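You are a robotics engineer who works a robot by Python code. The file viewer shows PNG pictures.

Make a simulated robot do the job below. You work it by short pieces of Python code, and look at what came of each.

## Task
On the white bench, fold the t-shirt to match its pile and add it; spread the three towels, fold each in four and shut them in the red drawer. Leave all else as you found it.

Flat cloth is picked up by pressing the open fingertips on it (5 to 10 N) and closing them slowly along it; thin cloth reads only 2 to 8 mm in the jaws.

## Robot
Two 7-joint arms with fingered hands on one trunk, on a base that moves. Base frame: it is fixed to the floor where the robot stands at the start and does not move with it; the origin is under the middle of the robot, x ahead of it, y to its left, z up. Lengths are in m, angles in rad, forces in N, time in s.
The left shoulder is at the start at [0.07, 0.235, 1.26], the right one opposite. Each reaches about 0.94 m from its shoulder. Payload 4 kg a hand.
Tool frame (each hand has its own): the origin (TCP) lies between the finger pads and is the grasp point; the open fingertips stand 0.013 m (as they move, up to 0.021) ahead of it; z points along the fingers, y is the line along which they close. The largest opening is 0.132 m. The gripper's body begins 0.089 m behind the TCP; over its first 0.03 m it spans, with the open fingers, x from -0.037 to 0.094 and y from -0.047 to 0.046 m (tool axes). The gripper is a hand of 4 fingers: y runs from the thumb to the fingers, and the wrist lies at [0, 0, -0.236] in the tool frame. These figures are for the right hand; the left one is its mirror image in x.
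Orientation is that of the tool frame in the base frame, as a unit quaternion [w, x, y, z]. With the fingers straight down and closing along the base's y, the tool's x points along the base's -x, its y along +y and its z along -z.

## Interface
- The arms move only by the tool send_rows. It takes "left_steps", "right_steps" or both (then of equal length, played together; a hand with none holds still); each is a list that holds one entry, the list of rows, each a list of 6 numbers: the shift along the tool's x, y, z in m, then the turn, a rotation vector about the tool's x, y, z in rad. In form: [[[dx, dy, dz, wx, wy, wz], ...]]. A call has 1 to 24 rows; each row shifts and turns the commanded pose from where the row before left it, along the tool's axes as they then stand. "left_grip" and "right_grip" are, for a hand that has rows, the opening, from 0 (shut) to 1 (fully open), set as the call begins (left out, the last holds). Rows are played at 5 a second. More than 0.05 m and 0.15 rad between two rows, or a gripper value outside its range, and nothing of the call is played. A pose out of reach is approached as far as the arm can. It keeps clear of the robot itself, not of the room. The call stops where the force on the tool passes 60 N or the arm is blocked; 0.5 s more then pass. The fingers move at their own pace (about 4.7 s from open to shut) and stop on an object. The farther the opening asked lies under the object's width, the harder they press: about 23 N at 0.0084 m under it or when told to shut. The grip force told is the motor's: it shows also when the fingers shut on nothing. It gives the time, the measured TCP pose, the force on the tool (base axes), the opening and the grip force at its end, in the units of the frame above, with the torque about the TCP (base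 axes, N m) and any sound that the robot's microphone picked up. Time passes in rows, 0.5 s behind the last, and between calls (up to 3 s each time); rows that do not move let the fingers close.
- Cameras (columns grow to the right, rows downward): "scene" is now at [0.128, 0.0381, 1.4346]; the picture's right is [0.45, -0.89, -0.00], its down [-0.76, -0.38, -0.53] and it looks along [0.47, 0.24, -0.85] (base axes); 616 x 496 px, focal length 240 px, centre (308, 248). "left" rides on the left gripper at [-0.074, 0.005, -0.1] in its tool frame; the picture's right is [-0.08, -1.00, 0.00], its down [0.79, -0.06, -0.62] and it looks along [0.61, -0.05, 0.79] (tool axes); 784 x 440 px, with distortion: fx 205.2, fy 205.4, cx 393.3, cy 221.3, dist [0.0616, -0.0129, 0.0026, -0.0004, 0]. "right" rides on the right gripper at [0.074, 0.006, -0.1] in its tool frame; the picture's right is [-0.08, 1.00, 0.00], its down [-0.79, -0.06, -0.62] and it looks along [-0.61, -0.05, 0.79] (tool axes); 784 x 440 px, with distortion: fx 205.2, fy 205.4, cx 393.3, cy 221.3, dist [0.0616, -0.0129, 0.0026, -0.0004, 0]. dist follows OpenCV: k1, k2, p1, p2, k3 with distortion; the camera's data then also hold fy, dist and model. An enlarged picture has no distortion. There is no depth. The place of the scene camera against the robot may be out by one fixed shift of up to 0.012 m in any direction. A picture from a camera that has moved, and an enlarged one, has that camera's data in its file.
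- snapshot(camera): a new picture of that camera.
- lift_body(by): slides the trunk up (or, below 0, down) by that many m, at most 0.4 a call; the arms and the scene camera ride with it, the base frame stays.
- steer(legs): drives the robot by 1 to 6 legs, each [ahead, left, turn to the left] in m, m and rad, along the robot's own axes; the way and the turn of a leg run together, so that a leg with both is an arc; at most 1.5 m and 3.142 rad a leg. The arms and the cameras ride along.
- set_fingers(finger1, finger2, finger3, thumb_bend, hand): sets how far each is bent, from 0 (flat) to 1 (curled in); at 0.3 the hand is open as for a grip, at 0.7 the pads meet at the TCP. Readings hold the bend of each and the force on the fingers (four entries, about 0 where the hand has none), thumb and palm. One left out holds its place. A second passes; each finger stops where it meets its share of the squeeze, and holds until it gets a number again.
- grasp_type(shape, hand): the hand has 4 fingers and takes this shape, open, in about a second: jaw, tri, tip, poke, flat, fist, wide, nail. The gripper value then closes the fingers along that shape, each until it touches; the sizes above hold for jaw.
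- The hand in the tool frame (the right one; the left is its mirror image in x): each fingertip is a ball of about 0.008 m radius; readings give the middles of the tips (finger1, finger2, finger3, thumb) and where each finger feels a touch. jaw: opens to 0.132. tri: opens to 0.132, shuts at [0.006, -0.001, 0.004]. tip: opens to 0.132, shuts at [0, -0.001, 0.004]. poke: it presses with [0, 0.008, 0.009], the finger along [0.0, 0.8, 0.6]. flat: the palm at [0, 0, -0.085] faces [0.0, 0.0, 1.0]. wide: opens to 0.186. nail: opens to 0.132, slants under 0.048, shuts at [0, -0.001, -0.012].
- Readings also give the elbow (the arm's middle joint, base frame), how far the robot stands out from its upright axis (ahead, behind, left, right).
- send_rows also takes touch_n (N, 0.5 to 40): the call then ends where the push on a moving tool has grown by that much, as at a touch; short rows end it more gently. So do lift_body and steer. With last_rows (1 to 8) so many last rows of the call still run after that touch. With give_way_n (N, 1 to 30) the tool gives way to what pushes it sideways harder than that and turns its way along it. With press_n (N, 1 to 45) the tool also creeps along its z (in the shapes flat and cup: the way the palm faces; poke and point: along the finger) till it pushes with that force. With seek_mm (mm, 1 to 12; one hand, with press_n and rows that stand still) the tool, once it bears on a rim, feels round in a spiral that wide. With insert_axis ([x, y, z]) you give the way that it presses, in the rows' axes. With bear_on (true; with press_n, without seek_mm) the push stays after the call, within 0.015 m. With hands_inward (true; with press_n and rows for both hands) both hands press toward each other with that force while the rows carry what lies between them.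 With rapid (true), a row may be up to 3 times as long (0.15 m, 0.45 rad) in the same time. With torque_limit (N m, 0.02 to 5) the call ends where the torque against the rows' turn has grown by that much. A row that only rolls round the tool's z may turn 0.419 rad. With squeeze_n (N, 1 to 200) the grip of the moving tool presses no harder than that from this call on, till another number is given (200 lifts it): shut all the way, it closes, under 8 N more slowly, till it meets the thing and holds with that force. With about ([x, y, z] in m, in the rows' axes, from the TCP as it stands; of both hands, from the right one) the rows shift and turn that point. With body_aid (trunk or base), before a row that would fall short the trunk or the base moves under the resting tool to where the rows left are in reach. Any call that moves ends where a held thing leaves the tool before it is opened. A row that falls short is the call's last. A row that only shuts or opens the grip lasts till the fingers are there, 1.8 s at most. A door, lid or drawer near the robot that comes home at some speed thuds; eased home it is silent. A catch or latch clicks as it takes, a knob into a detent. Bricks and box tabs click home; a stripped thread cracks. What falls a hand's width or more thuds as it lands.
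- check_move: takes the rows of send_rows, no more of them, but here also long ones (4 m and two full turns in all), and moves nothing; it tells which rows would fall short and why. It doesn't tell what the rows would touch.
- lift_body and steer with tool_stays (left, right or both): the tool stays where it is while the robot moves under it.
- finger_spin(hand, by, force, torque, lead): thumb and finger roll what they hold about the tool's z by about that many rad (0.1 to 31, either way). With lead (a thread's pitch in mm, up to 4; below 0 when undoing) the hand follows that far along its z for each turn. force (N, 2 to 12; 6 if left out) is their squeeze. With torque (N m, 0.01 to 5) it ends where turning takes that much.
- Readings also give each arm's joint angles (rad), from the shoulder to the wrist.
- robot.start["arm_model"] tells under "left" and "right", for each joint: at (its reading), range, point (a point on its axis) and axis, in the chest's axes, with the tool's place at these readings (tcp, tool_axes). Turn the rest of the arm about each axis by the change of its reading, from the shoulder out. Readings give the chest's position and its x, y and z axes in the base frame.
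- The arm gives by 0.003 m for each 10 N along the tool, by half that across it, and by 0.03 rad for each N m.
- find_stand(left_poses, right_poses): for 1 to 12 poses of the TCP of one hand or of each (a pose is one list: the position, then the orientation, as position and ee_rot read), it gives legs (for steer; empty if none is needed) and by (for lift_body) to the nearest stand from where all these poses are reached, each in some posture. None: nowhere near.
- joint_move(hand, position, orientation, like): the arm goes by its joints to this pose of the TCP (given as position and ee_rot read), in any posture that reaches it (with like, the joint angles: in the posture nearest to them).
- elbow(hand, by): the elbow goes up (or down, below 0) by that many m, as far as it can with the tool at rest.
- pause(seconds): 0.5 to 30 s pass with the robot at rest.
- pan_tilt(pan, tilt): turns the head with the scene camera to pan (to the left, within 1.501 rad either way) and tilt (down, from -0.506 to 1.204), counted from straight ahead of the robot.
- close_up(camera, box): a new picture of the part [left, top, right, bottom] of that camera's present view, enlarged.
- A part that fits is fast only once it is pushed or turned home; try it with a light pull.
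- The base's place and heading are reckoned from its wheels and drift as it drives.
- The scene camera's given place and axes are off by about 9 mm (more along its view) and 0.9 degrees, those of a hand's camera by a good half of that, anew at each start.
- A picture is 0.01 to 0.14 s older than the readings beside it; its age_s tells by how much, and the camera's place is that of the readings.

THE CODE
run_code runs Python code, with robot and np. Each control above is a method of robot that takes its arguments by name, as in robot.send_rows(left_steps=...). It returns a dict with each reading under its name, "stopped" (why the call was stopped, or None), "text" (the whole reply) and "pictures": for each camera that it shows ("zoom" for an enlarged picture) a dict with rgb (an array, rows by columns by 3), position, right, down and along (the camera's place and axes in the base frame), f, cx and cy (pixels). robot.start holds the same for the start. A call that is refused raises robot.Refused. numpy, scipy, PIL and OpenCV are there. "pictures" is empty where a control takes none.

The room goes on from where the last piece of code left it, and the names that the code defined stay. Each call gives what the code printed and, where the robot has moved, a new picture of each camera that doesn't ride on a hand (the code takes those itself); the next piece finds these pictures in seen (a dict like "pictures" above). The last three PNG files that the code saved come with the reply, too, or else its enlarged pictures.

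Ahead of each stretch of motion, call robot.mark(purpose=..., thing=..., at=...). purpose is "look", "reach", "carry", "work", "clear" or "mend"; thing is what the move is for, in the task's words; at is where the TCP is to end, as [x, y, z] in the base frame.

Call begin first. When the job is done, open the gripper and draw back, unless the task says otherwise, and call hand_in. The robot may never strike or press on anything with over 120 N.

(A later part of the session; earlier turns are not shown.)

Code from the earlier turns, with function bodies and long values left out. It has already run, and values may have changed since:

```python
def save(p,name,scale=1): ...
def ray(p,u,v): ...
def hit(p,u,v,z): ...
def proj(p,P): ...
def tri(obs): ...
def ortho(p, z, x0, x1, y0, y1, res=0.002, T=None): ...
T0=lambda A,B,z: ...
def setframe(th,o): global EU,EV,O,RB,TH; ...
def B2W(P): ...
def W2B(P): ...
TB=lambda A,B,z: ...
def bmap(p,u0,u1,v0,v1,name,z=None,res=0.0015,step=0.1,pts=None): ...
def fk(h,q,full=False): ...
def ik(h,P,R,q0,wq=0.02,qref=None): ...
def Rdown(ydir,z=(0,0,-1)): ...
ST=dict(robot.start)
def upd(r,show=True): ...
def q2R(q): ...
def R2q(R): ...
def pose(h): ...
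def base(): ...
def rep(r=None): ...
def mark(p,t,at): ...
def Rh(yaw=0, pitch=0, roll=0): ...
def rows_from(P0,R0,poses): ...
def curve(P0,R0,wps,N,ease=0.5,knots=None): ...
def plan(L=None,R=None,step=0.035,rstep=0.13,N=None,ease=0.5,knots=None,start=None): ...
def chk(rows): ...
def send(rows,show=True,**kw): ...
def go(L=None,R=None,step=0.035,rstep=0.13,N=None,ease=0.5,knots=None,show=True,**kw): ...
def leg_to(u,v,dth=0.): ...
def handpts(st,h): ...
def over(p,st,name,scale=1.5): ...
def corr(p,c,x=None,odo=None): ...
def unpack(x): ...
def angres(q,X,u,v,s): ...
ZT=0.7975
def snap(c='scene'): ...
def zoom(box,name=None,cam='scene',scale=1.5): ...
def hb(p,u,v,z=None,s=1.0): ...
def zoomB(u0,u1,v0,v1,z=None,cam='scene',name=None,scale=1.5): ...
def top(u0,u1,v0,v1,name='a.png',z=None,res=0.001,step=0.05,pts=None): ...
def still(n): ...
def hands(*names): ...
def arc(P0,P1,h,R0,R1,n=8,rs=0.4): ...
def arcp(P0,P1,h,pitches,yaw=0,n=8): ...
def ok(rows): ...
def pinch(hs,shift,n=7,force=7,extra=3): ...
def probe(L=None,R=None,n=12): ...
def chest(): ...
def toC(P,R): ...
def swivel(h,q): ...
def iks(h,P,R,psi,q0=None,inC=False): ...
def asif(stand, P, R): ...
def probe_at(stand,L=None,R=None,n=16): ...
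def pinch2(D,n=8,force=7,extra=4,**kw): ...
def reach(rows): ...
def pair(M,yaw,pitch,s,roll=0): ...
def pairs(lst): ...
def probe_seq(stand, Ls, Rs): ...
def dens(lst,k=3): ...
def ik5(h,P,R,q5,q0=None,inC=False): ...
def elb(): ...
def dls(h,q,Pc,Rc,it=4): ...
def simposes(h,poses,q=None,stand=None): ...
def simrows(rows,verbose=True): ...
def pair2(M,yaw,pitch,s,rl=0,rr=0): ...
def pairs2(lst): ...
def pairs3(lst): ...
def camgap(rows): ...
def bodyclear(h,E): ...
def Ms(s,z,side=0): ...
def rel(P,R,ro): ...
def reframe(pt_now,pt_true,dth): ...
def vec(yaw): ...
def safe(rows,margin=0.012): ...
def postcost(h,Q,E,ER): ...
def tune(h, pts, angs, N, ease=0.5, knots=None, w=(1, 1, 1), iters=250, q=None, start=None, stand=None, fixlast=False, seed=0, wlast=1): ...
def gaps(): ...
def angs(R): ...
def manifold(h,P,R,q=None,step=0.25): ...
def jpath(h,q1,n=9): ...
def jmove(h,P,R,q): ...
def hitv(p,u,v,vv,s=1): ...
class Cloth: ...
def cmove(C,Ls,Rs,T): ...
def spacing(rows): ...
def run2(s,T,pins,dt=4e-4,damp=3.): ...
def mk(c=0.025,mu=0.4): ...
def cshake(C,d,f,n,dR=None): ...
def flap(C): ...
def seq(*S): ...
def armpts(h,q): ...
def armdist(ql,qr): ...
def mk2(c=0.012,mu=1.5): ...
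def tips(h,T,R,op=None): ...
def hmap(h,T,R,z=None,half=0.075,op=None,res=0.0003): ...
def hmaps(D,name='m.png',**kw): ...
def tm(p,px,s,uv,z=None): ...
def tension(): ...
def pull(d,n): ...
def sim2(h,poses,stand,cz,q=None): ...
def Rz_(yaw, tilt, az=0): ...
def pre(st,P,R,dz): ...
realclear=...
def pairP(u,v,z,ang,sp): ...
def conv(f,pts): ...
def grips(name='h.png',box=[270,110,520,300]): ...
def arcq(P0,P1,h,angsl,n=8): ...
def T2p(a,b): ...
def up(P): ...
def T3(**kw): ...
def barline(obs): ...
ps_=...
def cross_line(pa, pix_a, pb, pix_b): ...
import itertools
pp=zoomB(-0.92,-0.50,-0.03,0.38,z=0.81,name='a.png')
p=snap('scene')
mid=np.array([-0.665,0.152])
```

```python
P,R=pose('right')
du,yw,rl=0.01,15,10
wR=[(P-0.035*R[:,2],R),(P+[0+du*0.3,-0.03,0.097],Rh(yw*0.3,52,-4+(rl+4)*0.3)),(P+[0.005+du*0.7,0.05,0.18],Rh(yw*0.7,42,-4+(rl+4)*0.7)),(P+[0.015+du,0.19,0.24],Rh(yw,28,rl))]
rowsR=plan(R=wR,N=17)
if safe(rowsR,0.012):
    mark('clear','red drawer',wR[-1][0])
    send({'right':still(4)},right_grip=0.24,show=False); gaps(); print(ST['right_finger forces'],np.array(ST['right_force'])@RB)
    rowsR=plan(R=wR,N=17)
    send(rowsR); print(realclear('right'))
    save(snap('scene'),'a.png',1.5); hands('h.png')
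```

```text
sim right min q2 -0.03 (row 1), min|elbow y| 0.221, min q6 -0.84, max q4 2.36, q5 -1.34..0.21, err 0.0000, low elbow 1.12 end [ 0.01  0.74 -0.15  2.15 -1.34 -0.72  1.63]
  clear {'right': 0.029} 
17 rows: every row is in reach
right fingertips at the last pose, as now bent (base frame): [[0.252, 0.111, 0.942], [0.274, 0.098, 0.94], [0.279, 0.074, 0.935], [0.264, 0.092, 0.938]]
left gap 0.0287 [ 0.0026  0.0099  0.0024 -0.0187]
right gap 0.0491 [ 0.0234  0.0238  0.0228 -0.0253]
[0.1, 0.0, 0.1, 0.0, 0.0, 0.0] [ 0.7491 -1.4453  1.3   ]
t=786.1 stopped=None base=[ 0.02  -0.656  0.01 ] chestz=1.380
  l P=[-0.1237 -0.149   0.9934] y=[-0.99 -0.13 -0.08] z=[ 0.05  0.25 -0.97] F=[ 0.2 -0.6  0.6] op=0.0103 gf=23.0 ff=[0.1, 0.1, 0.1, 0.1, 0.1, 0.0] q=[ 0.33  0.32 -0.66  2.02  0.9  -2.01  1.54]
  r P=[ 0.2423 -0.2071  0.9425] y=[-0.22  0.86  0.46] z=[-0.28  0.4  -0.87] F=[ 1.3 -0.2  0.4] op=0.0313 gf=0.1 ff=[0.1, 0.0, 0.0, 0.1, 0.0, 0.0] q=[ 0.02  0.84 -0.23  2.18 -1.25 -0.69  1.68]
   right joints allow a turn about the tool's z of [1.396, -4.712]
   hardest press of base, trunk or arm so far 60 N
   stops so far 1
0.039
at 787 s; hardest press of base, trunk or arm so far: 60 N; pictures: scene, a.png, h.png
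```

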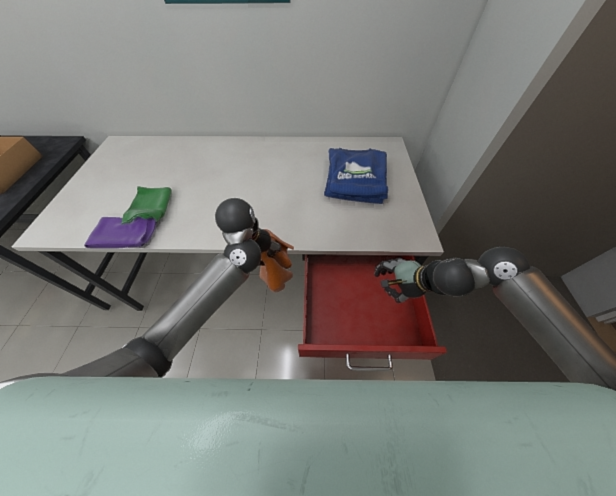

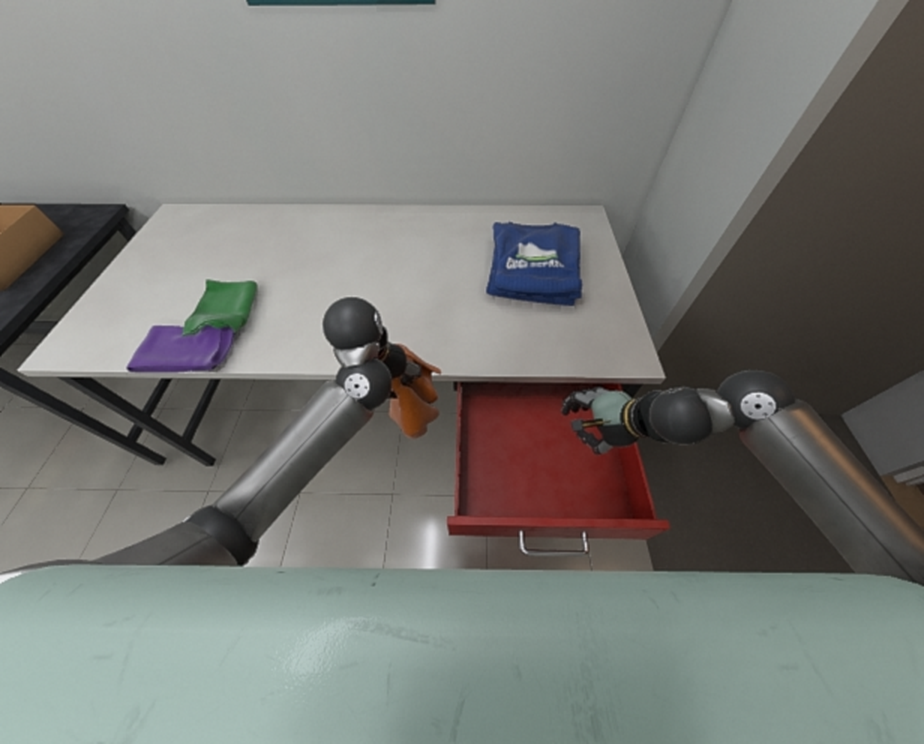

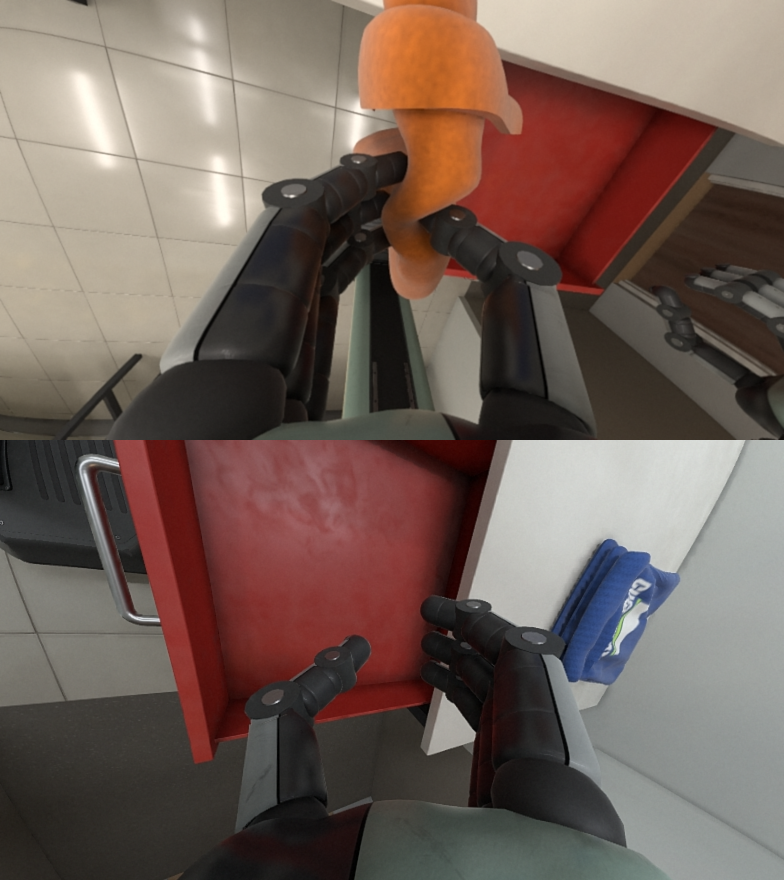

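```python
rep()
pr=snap('right'); save(pr,'b.png',1.5)
print('back edge of floor',hb(pr,468,38,0.65).round(3),hb(pr,447,135,0.65).round(3),hb(pr,420,238,0.65).round(3))
print('front edge of floor',hb(pr,190,10,0.65).round(3),hb(pr,229,255,0.65).round(3))
ps_=zoom([215,190,335,310],'a.png',cam='scene',scale=1.5)
```

```text
t=786.1 stopped=None base=[ 0.02  -0.656  0.01 ] chestz=1.380
  l P=[-0.1237 -0.149   0.9934] y=[-0.99 -0.13 -0.08] z=[ 0.05  0.25 -0.97] F=[ 0.2 -0.6  0.6] op=0.0103 gf=23.0 ff=[0.1, 0.1, 0.1, 0.1, 0.1, 0.0] q=[ 0.33  0.32 -0.66  2.02  0.9  -2.01  1.54]
  r P=[ 0.2423 -0.2071  0.9425] y=[-0.22  0.86  0.46] z=[-0.28  0.4  -0.87] F=[ 1.3 -0.2  0.4] op=0.0313 gf=0.1 ff=[0.1, 0.0, 0.0, 0.1, 0.0, 0.0] q=[ 0.02  0.84 -0.23  2.18 -1.25 -0.69  1.68]
back edge of floor [0.008 0.061 0.65 ] [0.175 0.067 0.65 ] [0.435 0.057 0.65 ]
front edge of floor [ 0.107 -0.344  0.65 ] [ 0.43  -0.346  0.65 ]
at 787 s; hardest press of base, trunk or arm so far: 60 N; pictures: b.png, a.png
```

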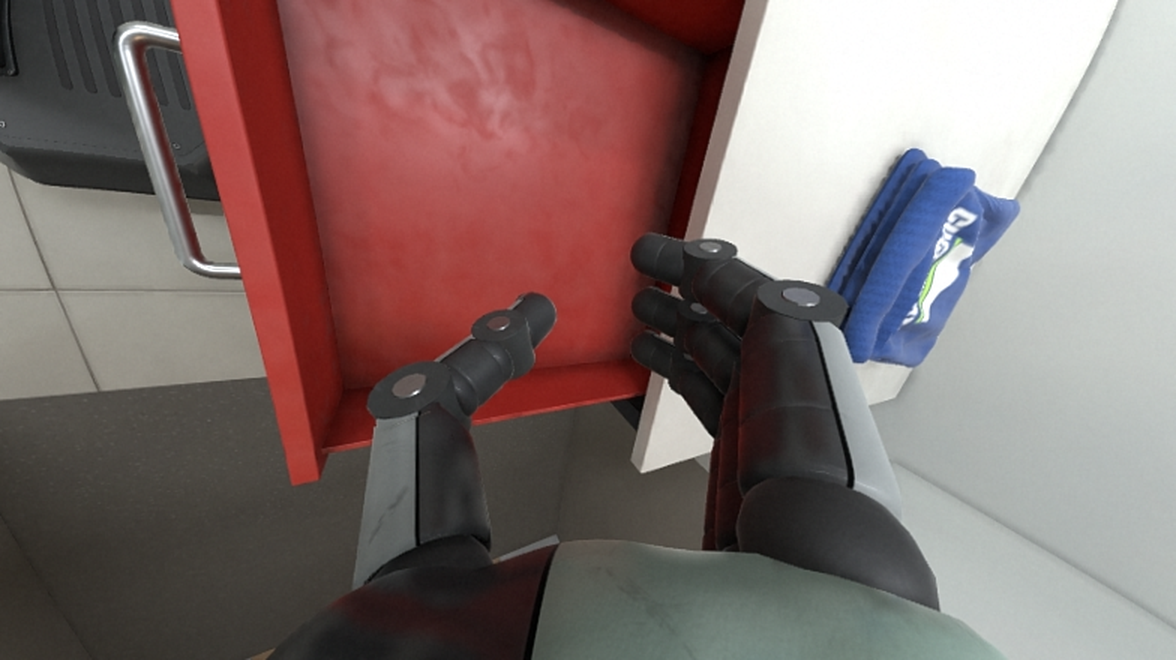

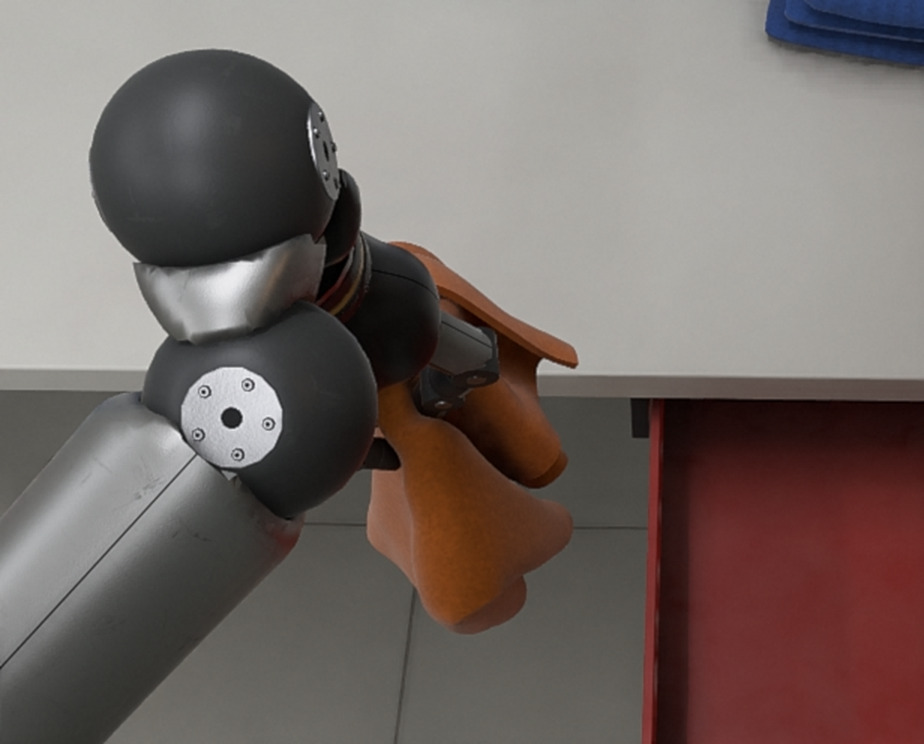

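```python
PL,RL=pose('left')
for nm,px,z in [('right ruffle near',(571,520),0.865),('right ruffle far',(566,465),0.865),('hem corner',(577,362),0.87),('left ruffle',(368,520),0.865),('near corner',(465,632),0.86),('near spine tip',(445,625),0.95),('far spine',(410,243),0.96)]:
    print(nm,(hb(ps_,*px,z,1.5)-PL).round(3))
```

```text
right ruffle near [ 0.08   0.005 -0.128]
right ruffle far [ 0.075  0.039 -0.128]
hem corner [ 0.078  0.106 -0.123]
left ruffle [-0.031  0.003 -0.128]
near corner [ 0.027 -0.06  -0.133]
near spine tip [ 0.032 -0.097 -0.043]
far spine [-0.008  0.121 -0.033]
at 787 s; hardest press of base, trunk or arm so far: 60 N; pictures: none, as the robot has not moved
```

```python
p=snap('scene')
print('floor limit right (scene)',[hb(p,*x,0.0).round(2) for x in [(562,277),(600,338),(500,277)]])
print('right cam sees floor at',proj(pr,B2W([[1.0,-0.6,0],[1.1,-0.3,0],[0.8,-0.9,0]])).round(0))
mark('carry','orange towel',[0.345,-0.14,0.80])
b=base()
upd(robot.steer(legs=[leg_to(b[0]+0.345-PL[0],b[1]-0.142-PL[1],0.008)]))
ps_=zoomB(-0.05,0.58,-0.42,0.05,z=0.76,name='a.png'); hands('h.png')
```

```text
floor limit right (scene) [array([1.86, 0.32, 0.  ]), array([ 1.85, -0.11,  0.  ]), array([1.41, 0.32, 0.  ])]
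right cam sees floor at [[197. 296.]
 [277. 298.]
 [ 68. 270.]]
t=790.4 stopped=None base=[ 0.487 -0.646  0.007] chestz=1.381
  l P=[ 0.3417 -0.1387  0.9933] y=[-0.99 -0.13 -0.09] z=[ 0.05  0.25 -0.97] F=[-0.1 -0.2  0.3] op=0.0103 gf=22.7 ff=[0.0, 0.0, 0.1, 0.1, 0.1, 0.0] q=[ 0.33  0.32 -0.66  2.02  0.9  -2.01  1.54]
  r P=[ 0.7077 -0.1957  0.9424] y=[-0.22  0.86  0.46] z=[-0.28  0.4  -0.87] F=[ 1.3 -0.2  0.6] op=0.0313 gf=0.1 ff=[0.0, 0.0, 0.1, 0.1, 0.0, 0.1] q=[ 0.02  0.84 -0.23  2.18 -1.25 -0.69  1.68]
   hardest press of base, trunk or arm so far 60 N
   stops so far 1
at 791 s; hardest press of base, trunk or arm so far: 60 N; pictures: scene, a.png, h.png
```

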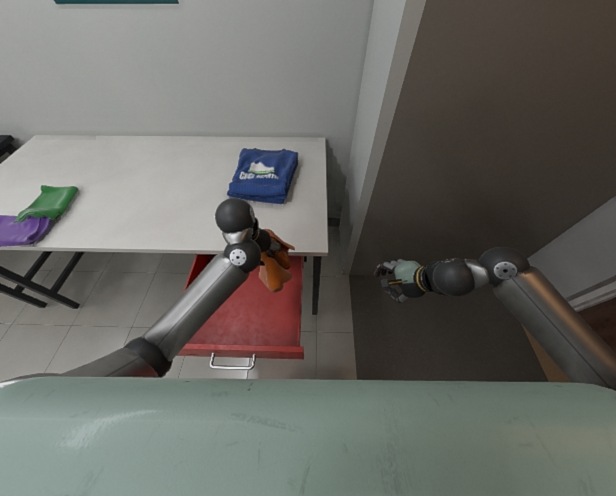

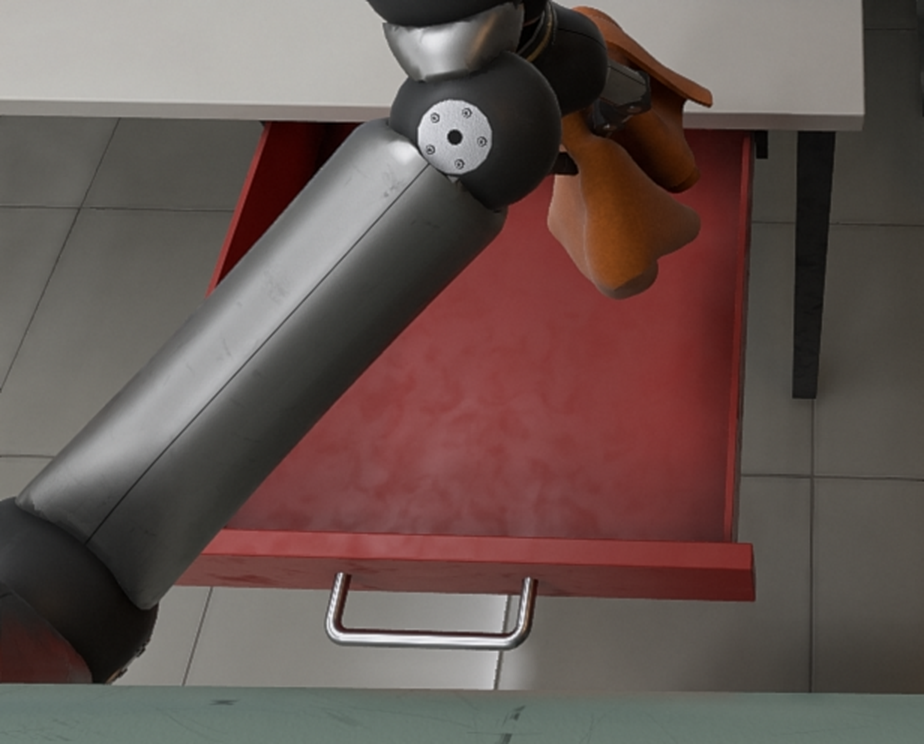

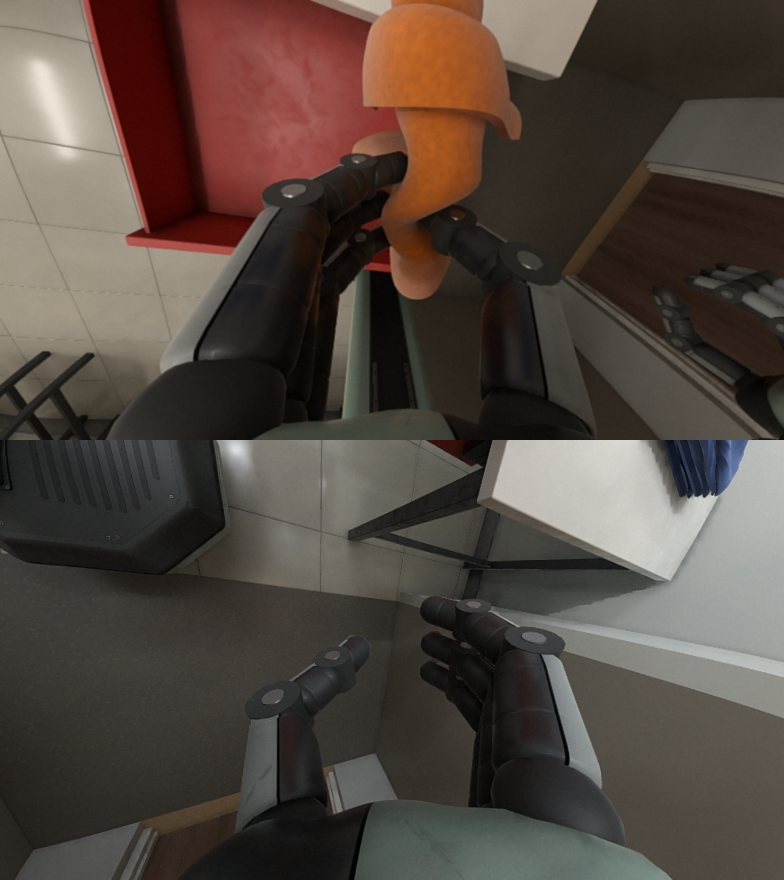

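```python
print('right wall',hb(ps_,748,140,0.748,1.5).round(3),hb(ps_,729,538,0.748,1.5).round(3),'front top far-right',hb(ps_,752,545,0.762,1.5).round(3),'bench corner',hb(ps_,862,114,ZT,1.5).round(3),hb(ps_,100,101,ZT,1.5).round(3))
PL,RL=pose('left'); b=base(); cz=1.381-0.19
P0=PL+[0,0,-0.19]
for pts,an in [([[0.328,-0.132,0.775],[0.285,-0.115,0.722],[0.235,-0.10,0.683]],[(95,-9,-14),(91,-16,-15),(90,-20,-17)]),
               ([[0.328,-0.132,0.775],[0.285,-0.115,0.722],[0.235,-0.10,0.683]],[(96,-8,-14),(93,-12,-15),(92,-15,-17)])]:
    w=[(np.array(p_),Rh(*a)) for p_,a in zip(pts,an)]
    ps=curve(P0,RL,w,16); Q,E,ER=sim2('left',ps,tuple(b),cz)
    print('err',ER.max().round(4),'clear',bodyclear('left',E),Q[-1].round(2),Q[:,5].min().round(2),'elbow z',(E[:,2].min()+cz).round(3))
    Pe,Re=w[-1]; print(' camera',(Pe+Re@[-0.094,0,-0.10]).round(3),'tips',tips('left',Pe,Re).round(3).tolist())
```

```text
right wall [0.446 0.004 0.748] [ 0.444 -0.338  0.748] front top far-right [ 0.461 -0.346  0.762] bench corner [0.546 0.001 0.797] [-0.12   0.004  0.798]
err 0.0 clear -0.011 [ 0.28 -0.27  0.39  1.62  0.92 -1.66  0.35] -1.98 elbow z 0.853
 camera [ 0.193 -0.039  0.799] tips [[0.232, -0.076, 0.685], [0.227, -0.099, 0.675], [0.237, -0.12, 0.671], [0.253, -0.099, 0.687]]
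err 0.0 clear -0.006 [ 0.23 -0.25  0.28  1.67  0.89 -1.6   0.48] -1.98 elbow z 0.853
 camera [ 0.201 -0.04   0.802] tips [[0.231, -0.076, 0.685], [0.227, -0.099, 0.676], [0.236, -0.12, 0.671], [0.254, -0.099, 0.686]]
at 791 s; hardest press of base, trunk or arm so far: 60 N; pictures: none, as the robot has not moved
```

```python
res=[]
for dz,yw,pt,rl in itertools.product((-0.19,-0.21),(92,97),(-4,-10,-18,-28),(-8,-12,-16)):
    cz=1.381+dz; P0=PL+[0,0,dz]
    pts=[[0.325,-0.134,min(0.775,P0[2]-0.02)],[0.29,-0.12,0.722],[0.245,-0.108,0.683]]
    an=[(97+(yw-97)*s,-5+(pt+5)*s,-14+(rl+14)*s) for s in (0.25,0.65,1)]
    w=[(np.array(p_),Rh(*a)) for p_,a in zip(pts,an)]
    Q,E,ER=sim2('left',curve(P0,RL,w,16),tuple(b),cz)
    Pe,Re=w[-1]
    res.append((bodyclear('left',E),dz,yw,pt,rl,float(ER.max().round(3)),Q[-1].round(2),(Pe+Re@[-0.094,0,-0.10]).round(3)))
for r_ in sorted(res,key=lambda x:-x[0])[:24]: print(r_)
```

```text
(0.039, -0.19, 92, -4, -8, 0.0, array([ 0.22,  0.05, -0.16,  1.62,  0.9 , -1.73,  0.88]), array([ 0.234, -0.029,  0.795]))
(0.039, -0.19, 97, -4, -8, 0.0, array([ 0.22,  0.06, -0.19,  1.62,  0.92, -1.73,  0.96]), array([ 0.228, -0.03 ,  0.795]))
(0.039, -0.19, 97, -4, -12, 0.0, array([ 0.17,  0.02, -0.15,  1.67,  0.92, -1.65,  0.93]), array([ 0.228, -0.038,  0.8  ]))
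(0.039, -0.21, 92, -4, -8, 0.0, array([ 0.23,  0.1 , -0.21,  1.66,  0.91, -1.8 ,  0.91]), array([ 0.234, -0.029,  0.795]))
(0.039, -0.21, 92, -4, -12, 0.0, array([ 0.18,  0.06, -0.18,  1.71,  0.92, -1.73,  0.87]), array([ 0.234, -0.037,  0.8  ]))
(0.039, -0.21, 92, -10, -8, 0.0, array([ 0.24,  0.02, -0.08,  1.65,  0.94, -1.82,  0.77]), array([ 0.223, -0.03 ,  0.793]))
(0.039, -0.21, 97, -4, -8, 0.0, array([ 0.23,  0.11, -0.24,  1.66,  0.94, -1.8 ,  1.  ]), array([ 0.228, -0.03 ,  0.795]))
(0.039, -0.21, 97, -4, -12, 0.0, array([ 0.19,  0.08, -0.21,  1.71,  0.95, -1.72,  0.97]), array([ 0.228, -0.038,  0.8  ]))
(0.039, -0.21, 97, -4, -16, 0.0, array([ 0.14,  0.04, -0.17,  1.76,  0.95, -1.63,  0.93]), array([ 0.229, -0.047,  0.805]))
(0.039, -0.21, 97, -10, -8, 0.0, array([ 0.23,  0.03, -0.09,  1.65,  0.96, -1.81,  0.85]), array([ 0.216, -0.032,  0.793]))
(0.038, -0.21, 92, -4, -16, 0.0, array([ 0.14,  0.01, -0.13,  1.76,  0.92, -1.64,  0.82]), array([ 0.234, -0.046,  0.805]))
(0.037, -0.19, 92, -4, -12, 0.0, array([ 0.17,  0.  , -0.12,  1.67,  0.9 , -1.65,  0.83]), array([ 0.234, -0.037,  0.8  ]))
(0.034, -0.21, 97, -10, -12, 0.0, array([ 0.19, -0.02, -0.06,  1.71,  0.97, -1.73,  0.81]), array([ 0.216, -0.04 ,  0.799]))
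(0.033, -0.21, 92, -10, -12, 0.0, array([ 0.2 , -0.03, -0.03,  1.7 ,  0.95, -1.75,  0.73]), array([ 0.222, -0.038,  0.799]))
(0.032, -0.19, 92, -10, -8, 0.0, array([ 0.23, -0.03, -0.02,  1.6 ,  0.91, -1.75,  0.74]), array([ 0.223, -0.03 ,  0.793]))
(0.032, -0.19, 97, -10, -8, 0.0, array([ 0.22, -0.03, -0.03,  1.61,  0.94, -1.73,  0.81]), array([ 0.216, -0.032,  0.793]))
(0.03, -0.19, 97, -4, -16, 0.0, array([ 0.12, -0.04, -0.1 ,  1.72,  0.91, -1.55,  0.89]), array([ 0.229, -0.047,  0.805]))
(0.028, -0.21, 92, -18, -8, 0.0, array([ 0.27, -0.06,  0.09,  1.61,  0.96, -1.86,  0.61]), array([ 0.208, -0.03 ,  0.79 ]))
(0.027, -0.21, 97, -18, -8, 0.0, array([ 0.25, -0.07,  0.09,  1.63,  0.99, -1.84,  0.67]), array([ 0.201, -0.034,  0.79 ]))
(0.025, -0.19, 92, -4, -16, 0.0, array([ 0.13, -0.06, -0.06,  1.72,  0.88, -1.56,  0.79]), array([ 0.234, -0.046,  0.805]))
(0.022, -0.19, 97, -10, -12, 0.0, array([ 0.18, -0.08,  0.01,  1.67,  0.94, -1.65,  0.77]), array([ 0.216, -0.04 ,  0.799]))
(0.022, -0.21, 97, -10, -16, 0.0, array([ 0.15, -0.08, -0.01,  1.76,  0.97, -1.64,  0.76]), array([ 0.216, -0.048,  0.803]))
(0.021, -0.19, 92, -10, -12, 0.0, array([ 0.19, -0.09,  0.03,  1.66,  0.91, -1.67,  0.69]), array([ 0.222, -0.038,  0.799]))
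(0.02, -0.21, 92, -10, -16, 0.0, array([ 0.16, -0.09,  0.02,  1.75,  0.94, -1.66,  0.67]), array([ 0.222, -0.046,  0.803]))
at 791 s; hardest press of base, trunk or arm so far: 60 N; pictures: none, as the robot has not moved
```

```python
mark('carry','orange towel',[0.245,-0.108,0.684])
upd(robot.lift_body(by=-0.195),False)
P0,R0=pose('left'); print(P0.round(3),ST['stopped'],ST['left_force'])
save(snap('left'),'b.png',1.3)
pts=[[0.326,-0.133,0.772],[0.288,-0.119,0.722],[0.243,-0.108,0.686]]
an=[(96,-7,-13.5),(95,-10,-13),(93,-12,-12)]
rows=plan(L=[(np.array(p_),Rh(*a)) for p_,a in zip(pts,an)],N=12)
if safe(rows,0.01):
    send(rows); gaps()
    ps_=zoomB(0.10,0.50,-0.30,0.08,z=0.67,name='a.png'); save(snap('left'),'c.png',1.3)
```

```text
[ 0.341 -0.139  0.799] None [-0.2, 0.2, 0.8]
  sim left min q2 -0.09 (row 12), min|elbow y| 0.206, min q6 -1.98, max q4 2.00, q5 0.92..1.00, err 0.0000, low elbow 0.85 end [ 0.2  -0.09  0.05  1.67  0.94 -1.71  0.67]
  clear {'left': 0.022} 
12 rows: every row is in reach
left fingertips at the last pose, as now bent (base frame): [[0.382, 0.128, 0.686], [0.359, 0.127, 0.678], [0.34, 0.112, 0.675], [0.367, 0.101, 0.687]]
t=798.0 stopped=None base=[ 0.487 -0.646  0.007] chestz=1.186
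  l P=[ 0.243  -0.1073  0.685 ] y=[-0.98 -0.05 -0.21] z=[ 0.2   0.22 -0.96] F=[ 0.1 -0.3  3. ] op=0.0105 gf=23.1 ff=[0.0, 0.0, 0.0, 0.0, 0.0, 0.0] q=[ 0.19 -0.09  0.06  1.68  0.91 -1.71  0.69]
  r P=[ 0.7072 -0.1961  0.7474] y=[-0.22  0.86  0.46] z=[-0.28  0.4  -0.87] F=[ 1.3 -0.2  0.7] op=0.0313 gf=0.0 ff=[0.1, 0.0, 0.0, 0.1, 0.1, 0.1] q=[ 0.02  0.85 -0.23  2.18 -1.24 -0.69  1.68]
   left joints allow a turn about the tool's z of [1.396, -2.618]
   hardest press of base, trunk or arm so far 60 N
   stops so far 1
left gap 0.0279 [ 0.0026  0.0092  0.0022 -0.0187]
right gap 0.0491 [ 0.0234  0.0238  0.0228 -0.0253]
at 798 s; hardest press of base, trunk or arm so far: 60 N; pictures: scene, b.png, a.png, c.png
```

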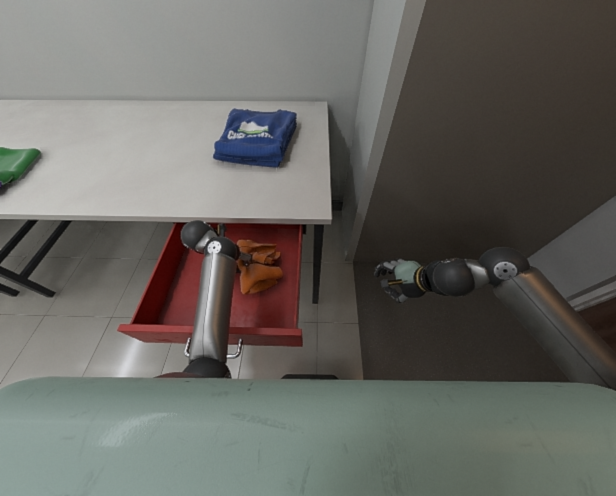

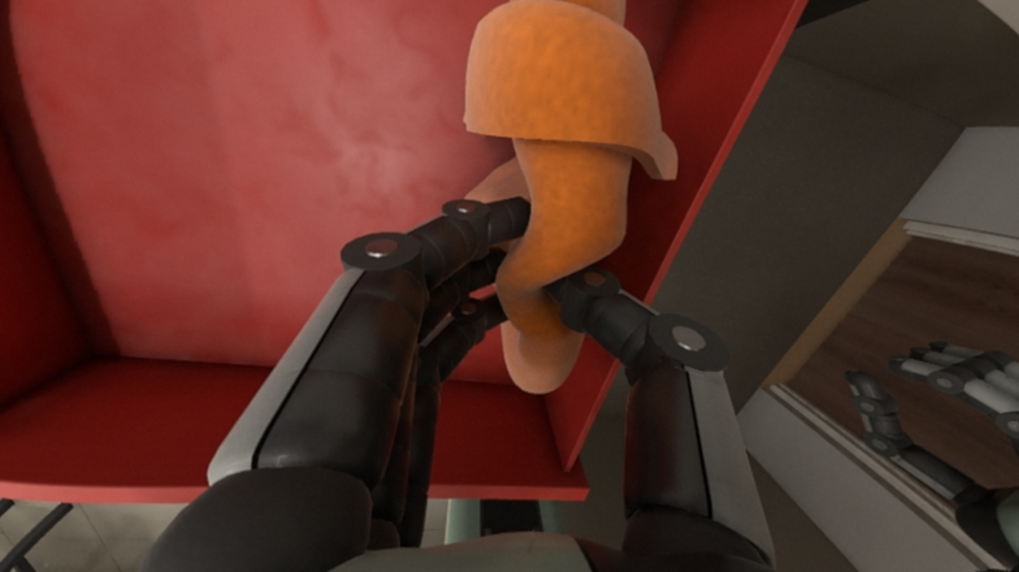

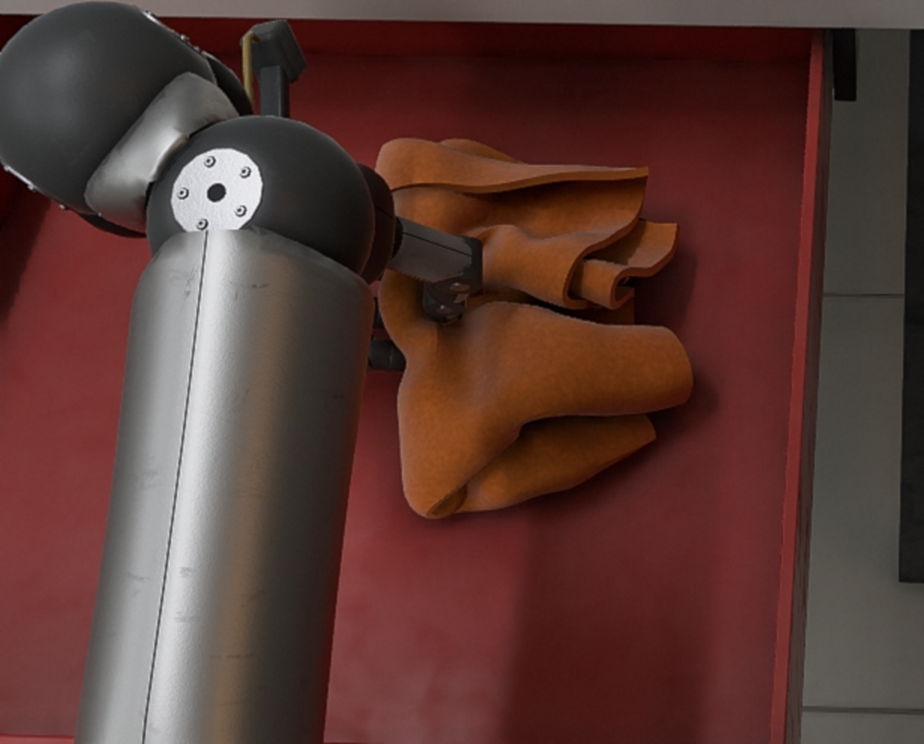

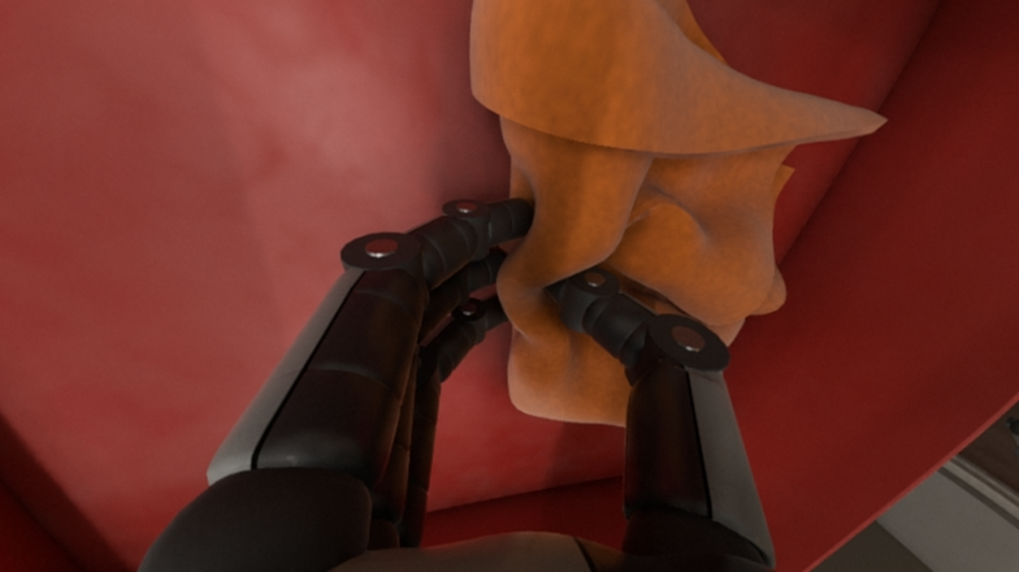

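```python
P,R=pose('left')
E=P+[-0.05,-0.005,0.075]
mark('clear','orange towel',E)
rows=plan(L=[(P+[-0.008,0,0.002],R),(P+[-0.028,0,0.010],Rh(93,-12,-12)),(P+[-0.046,-0.002,0.035],Rh(93,-9,-12)),(E,Rh(93,-5,-12))],N=12,ease=0.3,knots=[0,0.3,0.58,0.8,1])
if safe(rows,0.008):
    send(rows,left_grip=0.35)
    ps_=zoomB(0.15,0.47,-0.27,0.06,z=0.67,name='a.png'); pl=zoom([300,0,760,330],'c.png',cam='left')
```

```text
sim left min q2 -0.10 (row 1), min|elbow y| 0.203, min q6 -1.93, max q4 1.83, q5 0.88..0.90, err 0.0000, low elbow 0.85 end [ 0.22  0.2  -0.12  1.83  0.88 -1.93  0.91]
  clear {'left': 0.02} 
12 rows: every row is in reach
left fingertips at the last pose, as now bent (base frame): [[0.365, 0.174, 0.761], [0.341, 0.174, 0.756], [0.322, 0.16, 0.752], [0.349, 0.147, 0.76]]
t=801.7 stopped=None base=[ 0.487 -0.646  0.007] chestz=1.186
  l P=[ 0.1925 -0.1129  0.76  ] y=[-1.   -0.05 -0.08] z=[ 0.07  0.21 -0.97] F=[ 0.1 -0.3  0.8] op=0.0473 gf=0.1 ff=[0.1, 0.0, 0.0, 0.1, 0.0, 0.0] q=[ 0.21  0.2  -0.13  1.86  0.87 -1.93  0.93]
  r P=[ 0.7069 -0.196   0.7475] y=[-0.22  0.86  0.46] z=[-0.28  0.4  -0.87] F=[ 1.3 -0.1  0.8] op=0.0313 gf=0.2 ff=[0.0, 0.1, 0.0, 0.0, 0.0, 0.1] q=[ 0.02  0.85 -0.23  2.18 -1.24 -0.69  1.68]
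   left joints allow a turn about the tool's z of [3.665, -2.094]
   hardest press of base, trunk or arm so far 60 N
   stops so far 1
at 802 s; hardest press of base, trunk or arm so far: 60 N; pictures: scene, a.png, c.png
```

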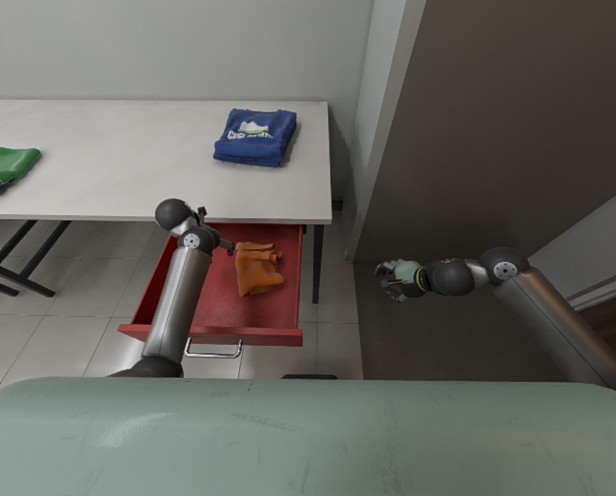

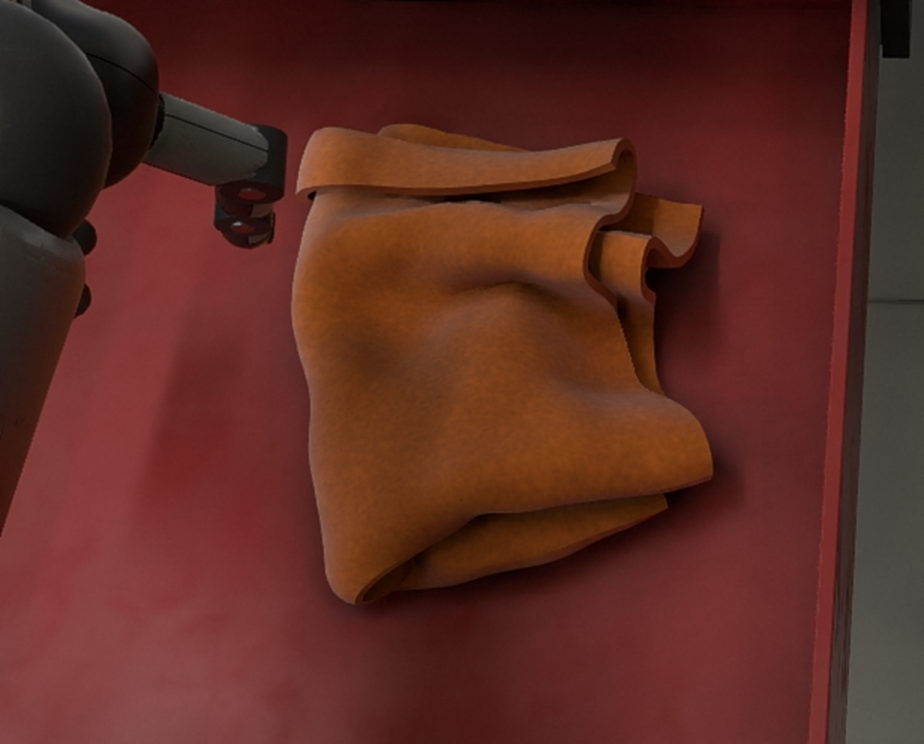

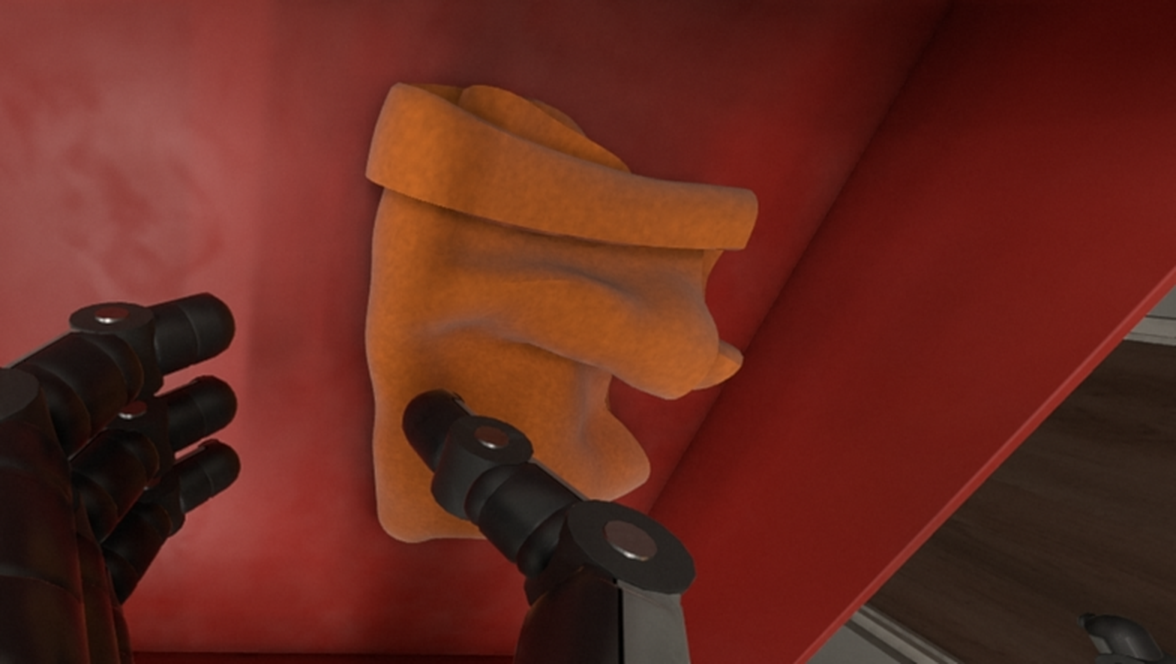

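```python
print('hem corner',T2p((742,248),(612,172)))
print('hem crease end',T2p((753,192),(622,140)))
print('spine far end',T2p((400,84),(325,129)))
print('hem at spine',T2p((366,176),(298,192)))
print('spine near end',T2p((403,540),(352,602)))
print('top near corner',T2p((648,478),(711,470)))
print('pleat end top',T2p((672,397),(590,262)))
print('pleat end 2nd',T2p((738,365),(645,245)))
pz=zoomB(0.30,0.44,-0.20,0.0,z=0.68,name='a.png')
bmap(ps_,0.18,0.46,-0.26,0.06,'c.png',z=0.675,res=0.0004,step=0.02)
```

```text
hem corner (array([ 0.3482, -0.0501,  0.7077]), array([0.0026, 0.0026]))
hem crease end (array([ 0.3489, -0.0306,  0.701 ]), array([0.0017, 0.0017]))
spine far end (array([ 0.2174, -0.0121,  0.6761]), array([0.0008, 0.0008]))
hem at spine (array([ 0.2109, -0.0414,  0.6726]), array([0.0004, 0.0004]))
spine near end (array([ 0.2667, -0.2201,  0.6721]), array([0.0019, 0.0019]))
top near corner (array([ 0.3956, -0.1645,  0.6782]), array([0.0043, 0.0043]))
pleat end top (array([ 0.3447, -0.1032,  0.7176]), array([0.0017, 0.0017]))
pleat end 2nd (array([ 0.3659, -0.0901,  0.7153]), array([0.0017, 0.0017]))
at 802 s; hardest press of base, trunk or arm so far: 60 N; pictures: a.png, c.png
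```

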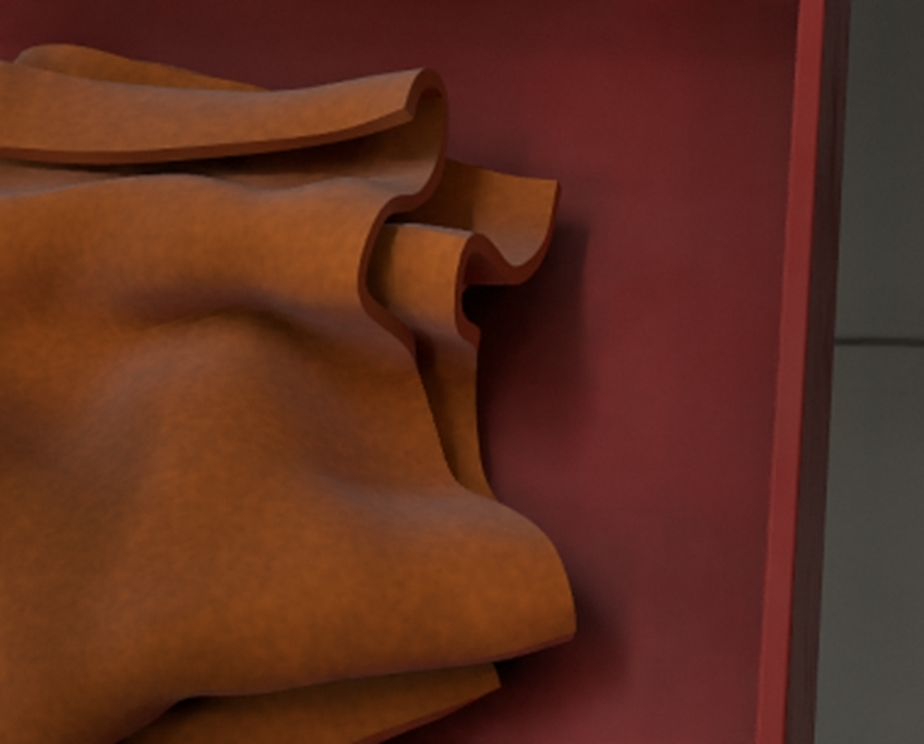

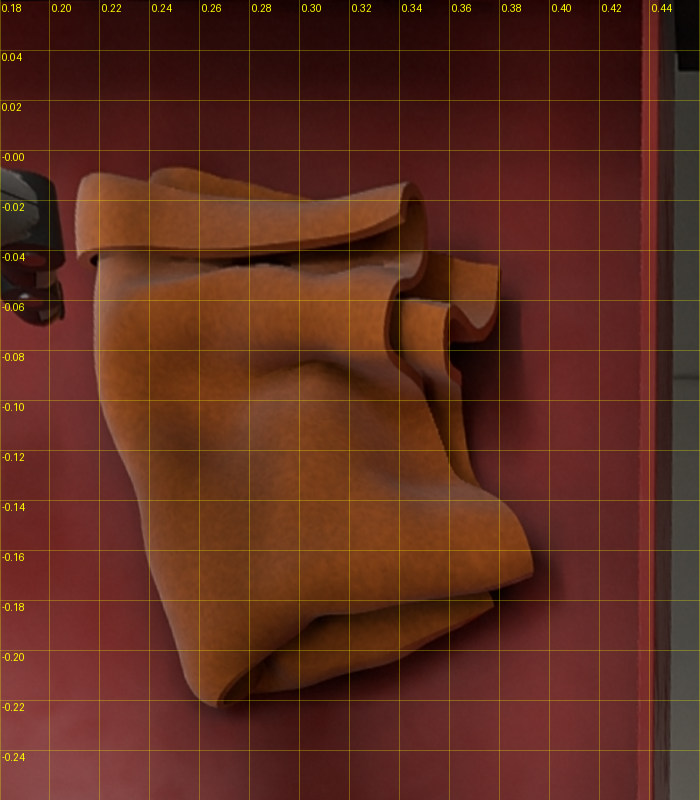

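```python
PL,RL=pose('left'); b=base()
G=np.array([0.330,-0.176,0.684]); 
for yw,rl in ((197,0),(197,8),(197,-8),(190,0)):
    RG=Rh(yw,-12,rl)
    w=[(np.array([0.27,-0.16,0.765]),Rh(150,-14,-8)),(G+[0,-0.004,0.05],Rh(yw-4,-13,rl)),(G,RG)]
    Q,E,ER=simposes('left',curve(PL,RL,w,18)); print(yw,rl,'err',ER.max().round(4),'clear',bodyclear('left',E),Q[-1].round(2),Q[:,5].min().round(2),E[-1].round(2))
print(tips('left',G,Rh(197,-12,0),0.055).round(3))
```

```text
197 0 err 0.0096 clear 0.039 [ 0.35  0.37 -1.    1.79  1.47 -1.87  2.95] -2.01 [ 0.2   0.34 -0.31]
197 8 err 0.0 clear 0.039 [ 0.12  0.19 -0.6   1.85  1.37 -1.72  2.68] -1.93 [ 0.13  0.28 -0.34]
197 -8 err 0.0434 clear 0.039 [ 0.5   0.39 -1.15  1.67  1.47 -2.01  3.  ] -2.01 [ 0.24  0.34 -0.28]
190 0 err 0.0 clear 0.039 [ 0.22  0.31 -0.8   1.84  1.24 -1.78  2.89] -1.93 [ 0.16  0.32 -0.32]
[[ 0.318 -0.215  0.671]
 [ 0.339 -0.208  0.672]
 [ 0.363 -0.201  0.672]
 [ 0.32  -0.141  0.687]]
at 802 s; hardest press of base, trunk or arm so far: 60 N; pictures: none, as the robot has not moved
```

```python
RG=Rh(194,-12,4)
w=[(np.array([0.27,-0.16,0.765]),Rh(150,-14,-6)),(G+[0,-0.004,0.05],Rh(190,-13,4)),(G,RG)]
Q,E,ER=simposes('left',curve(PL,RL,w,18)); q1=Q[-1]; print(q1.round(2),ER.max())
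G2=G+[-0.006,0.024,-0.005]
Q,E,ER=simposes('left',curve(G,RG,[(G2,RG),(G2+[0,0.03,0.065],Rh(190,-14,4))],8),q1); q2=Q[-1]; print(q2.round(2),ER.max(),bodyclear('left',E))
for dz in (0.15,):
  cz=1.186+dz; P2=G2+[0,0.03,0.065+dz]
  for pt,rl in ((-4,-12),(0,-10),(-8,-10)):
    Q,E,ER=sim2('left',curve(P2,Rh(190,-14,4),[(np.array([0.36,-0.125,0.895]),Rh(145,-10,-6)),(np.array([0.395,-0.118,0.885]),Rh(97,0,-12))],14),tuple(b),cz,q2); q3=Q[-1]; print(' turn',q3.round(2),ER.max().round(4),bodyclear('left',E))
    w=[(np.array([0.375,-0.116,0.855]),Rh(96,0,-12)),(np.array([0.285,-0.108,0.76]),Rh(95,pt/2,-11)),(np.array([0.195,-0.102,0.686]),Rh(93,pt,rl))]
    Q,E,ER=sim2('left',curve(np.array([0.395,-0.118,0.885]),Rh(97,0,-12),w,16),tuple(b),cz,q3); print('  lay',pt,rl,Q[-1].round(2),ER.max().round(4),bodyclear('left',E))
```

```text
[ 0.17  0.26 -0.71  1.85  1.29 -1.75  2.82] 1.3797805106473303e-10
[ 0.33  0.29 -0.7   1.83  1.21 -1.89  2.82] 1.778307608571627e-11 0.039
 turn [ 0.32  0.14 -0.68  1.76  0.67 -1.83  1.7 ] 0.0 0.039
  lay -4 -12 [ 0.19 -0.14  0.34  1.28  0.21 -1.23  1.09] 0.0 0.013
 turn [ 0.32  0.14 -0.68  1.76  0.67 -1.83  1.7 ] 0.0 0.039
  lay 0 -10 [ 0.19 -0.08  0.19  1.26  0.28 -1.24  1.16] 0.0 0.023
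 turn [ 0.32  0.14 -0.68  1.76  0.67 -1.83  1.7 ] 0.0 0.039
  lay -8 -10 [ 0.25 -0.16  0.44  1.24  0.19 -1.28  1.03] 0.0 0.008
at 802 s; hardest press of base, trunk or arm so far: 60 N; pictures: none, as the robot has not moved
```

```python
mark('mend','orange towel',G)
rows=plan(L=[(np.array([0.265,-0.16,0.768]),Rh(148,-13,-6)),(G+[0,-0.003,0.058],Rh(193,-12,4))],N=15)
if safe(rows,0.01):
    send(rows,left_grip=0.42)
    hmaps({'left':(G,RG)},half=0.09,z=0.662,op=0.055)
    pl=zoom([230,20,600,320],'c.png',cam='left')
```

```text
sim left min q2 0.21 (row 1), min|elbow y| 0.303, min q6 -1.98, max q4 2.05, q5 0.89..1.34, err 0.0000, low elbow 0.86 end [ 0.36  0.46 -0.94  1.98  1.34 -1.98  3.  ]
  clear {'left': 0.039} 
15 rows: every row is in reach
left fingertips at the last pose, as now bent (base frame): [[0.279, 0.022, 0.73], [0.289, 0.001, 0.732], [0.299, -0.019, 0.733], [0.344, 0.031, 0.746]]
t=805.2 stopped=None base=[ 0.487 -0.646  0.007] chestz=1.185
  l P=[ 0.3296 -0.1788  0.7431] y=[ 0.22 -0.95 -0.2 ] z=[ 0.03  0.21 -0.98] F=[-0.6 -0.6  1.5] op=0.0549 gf=0.0 ff=[0.1, 0.0, 0.0, 0.0, 0.1, 0.0] q=[ 0.36  0.47 -0.95  2.    1.34 -1.99  3.01]
  r P=[ 0.7069 -0.1959  0.7474] y=[-0.22  0.86  0.46] z=[-0.28  0.4  -0.87] F=[ 1.4 -0.4  0.6] op=0.0313 gf=0.0 ff=[0.1, 0.0, 0.1, 0.1, 0.0, 0.1] q=[ 0.02  0.85 -0.23  2.18 -1.24 -0.69  1.68]
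   left joints allow a turn about the tool's z of [6.283, 0.0]
   hardest press of base, trunk or arm so far 60 N
   stops so far 1
at 805 s; hardest press of base, trunk or arm so far: 60 N; pictures: scene, m.png, c.png
```

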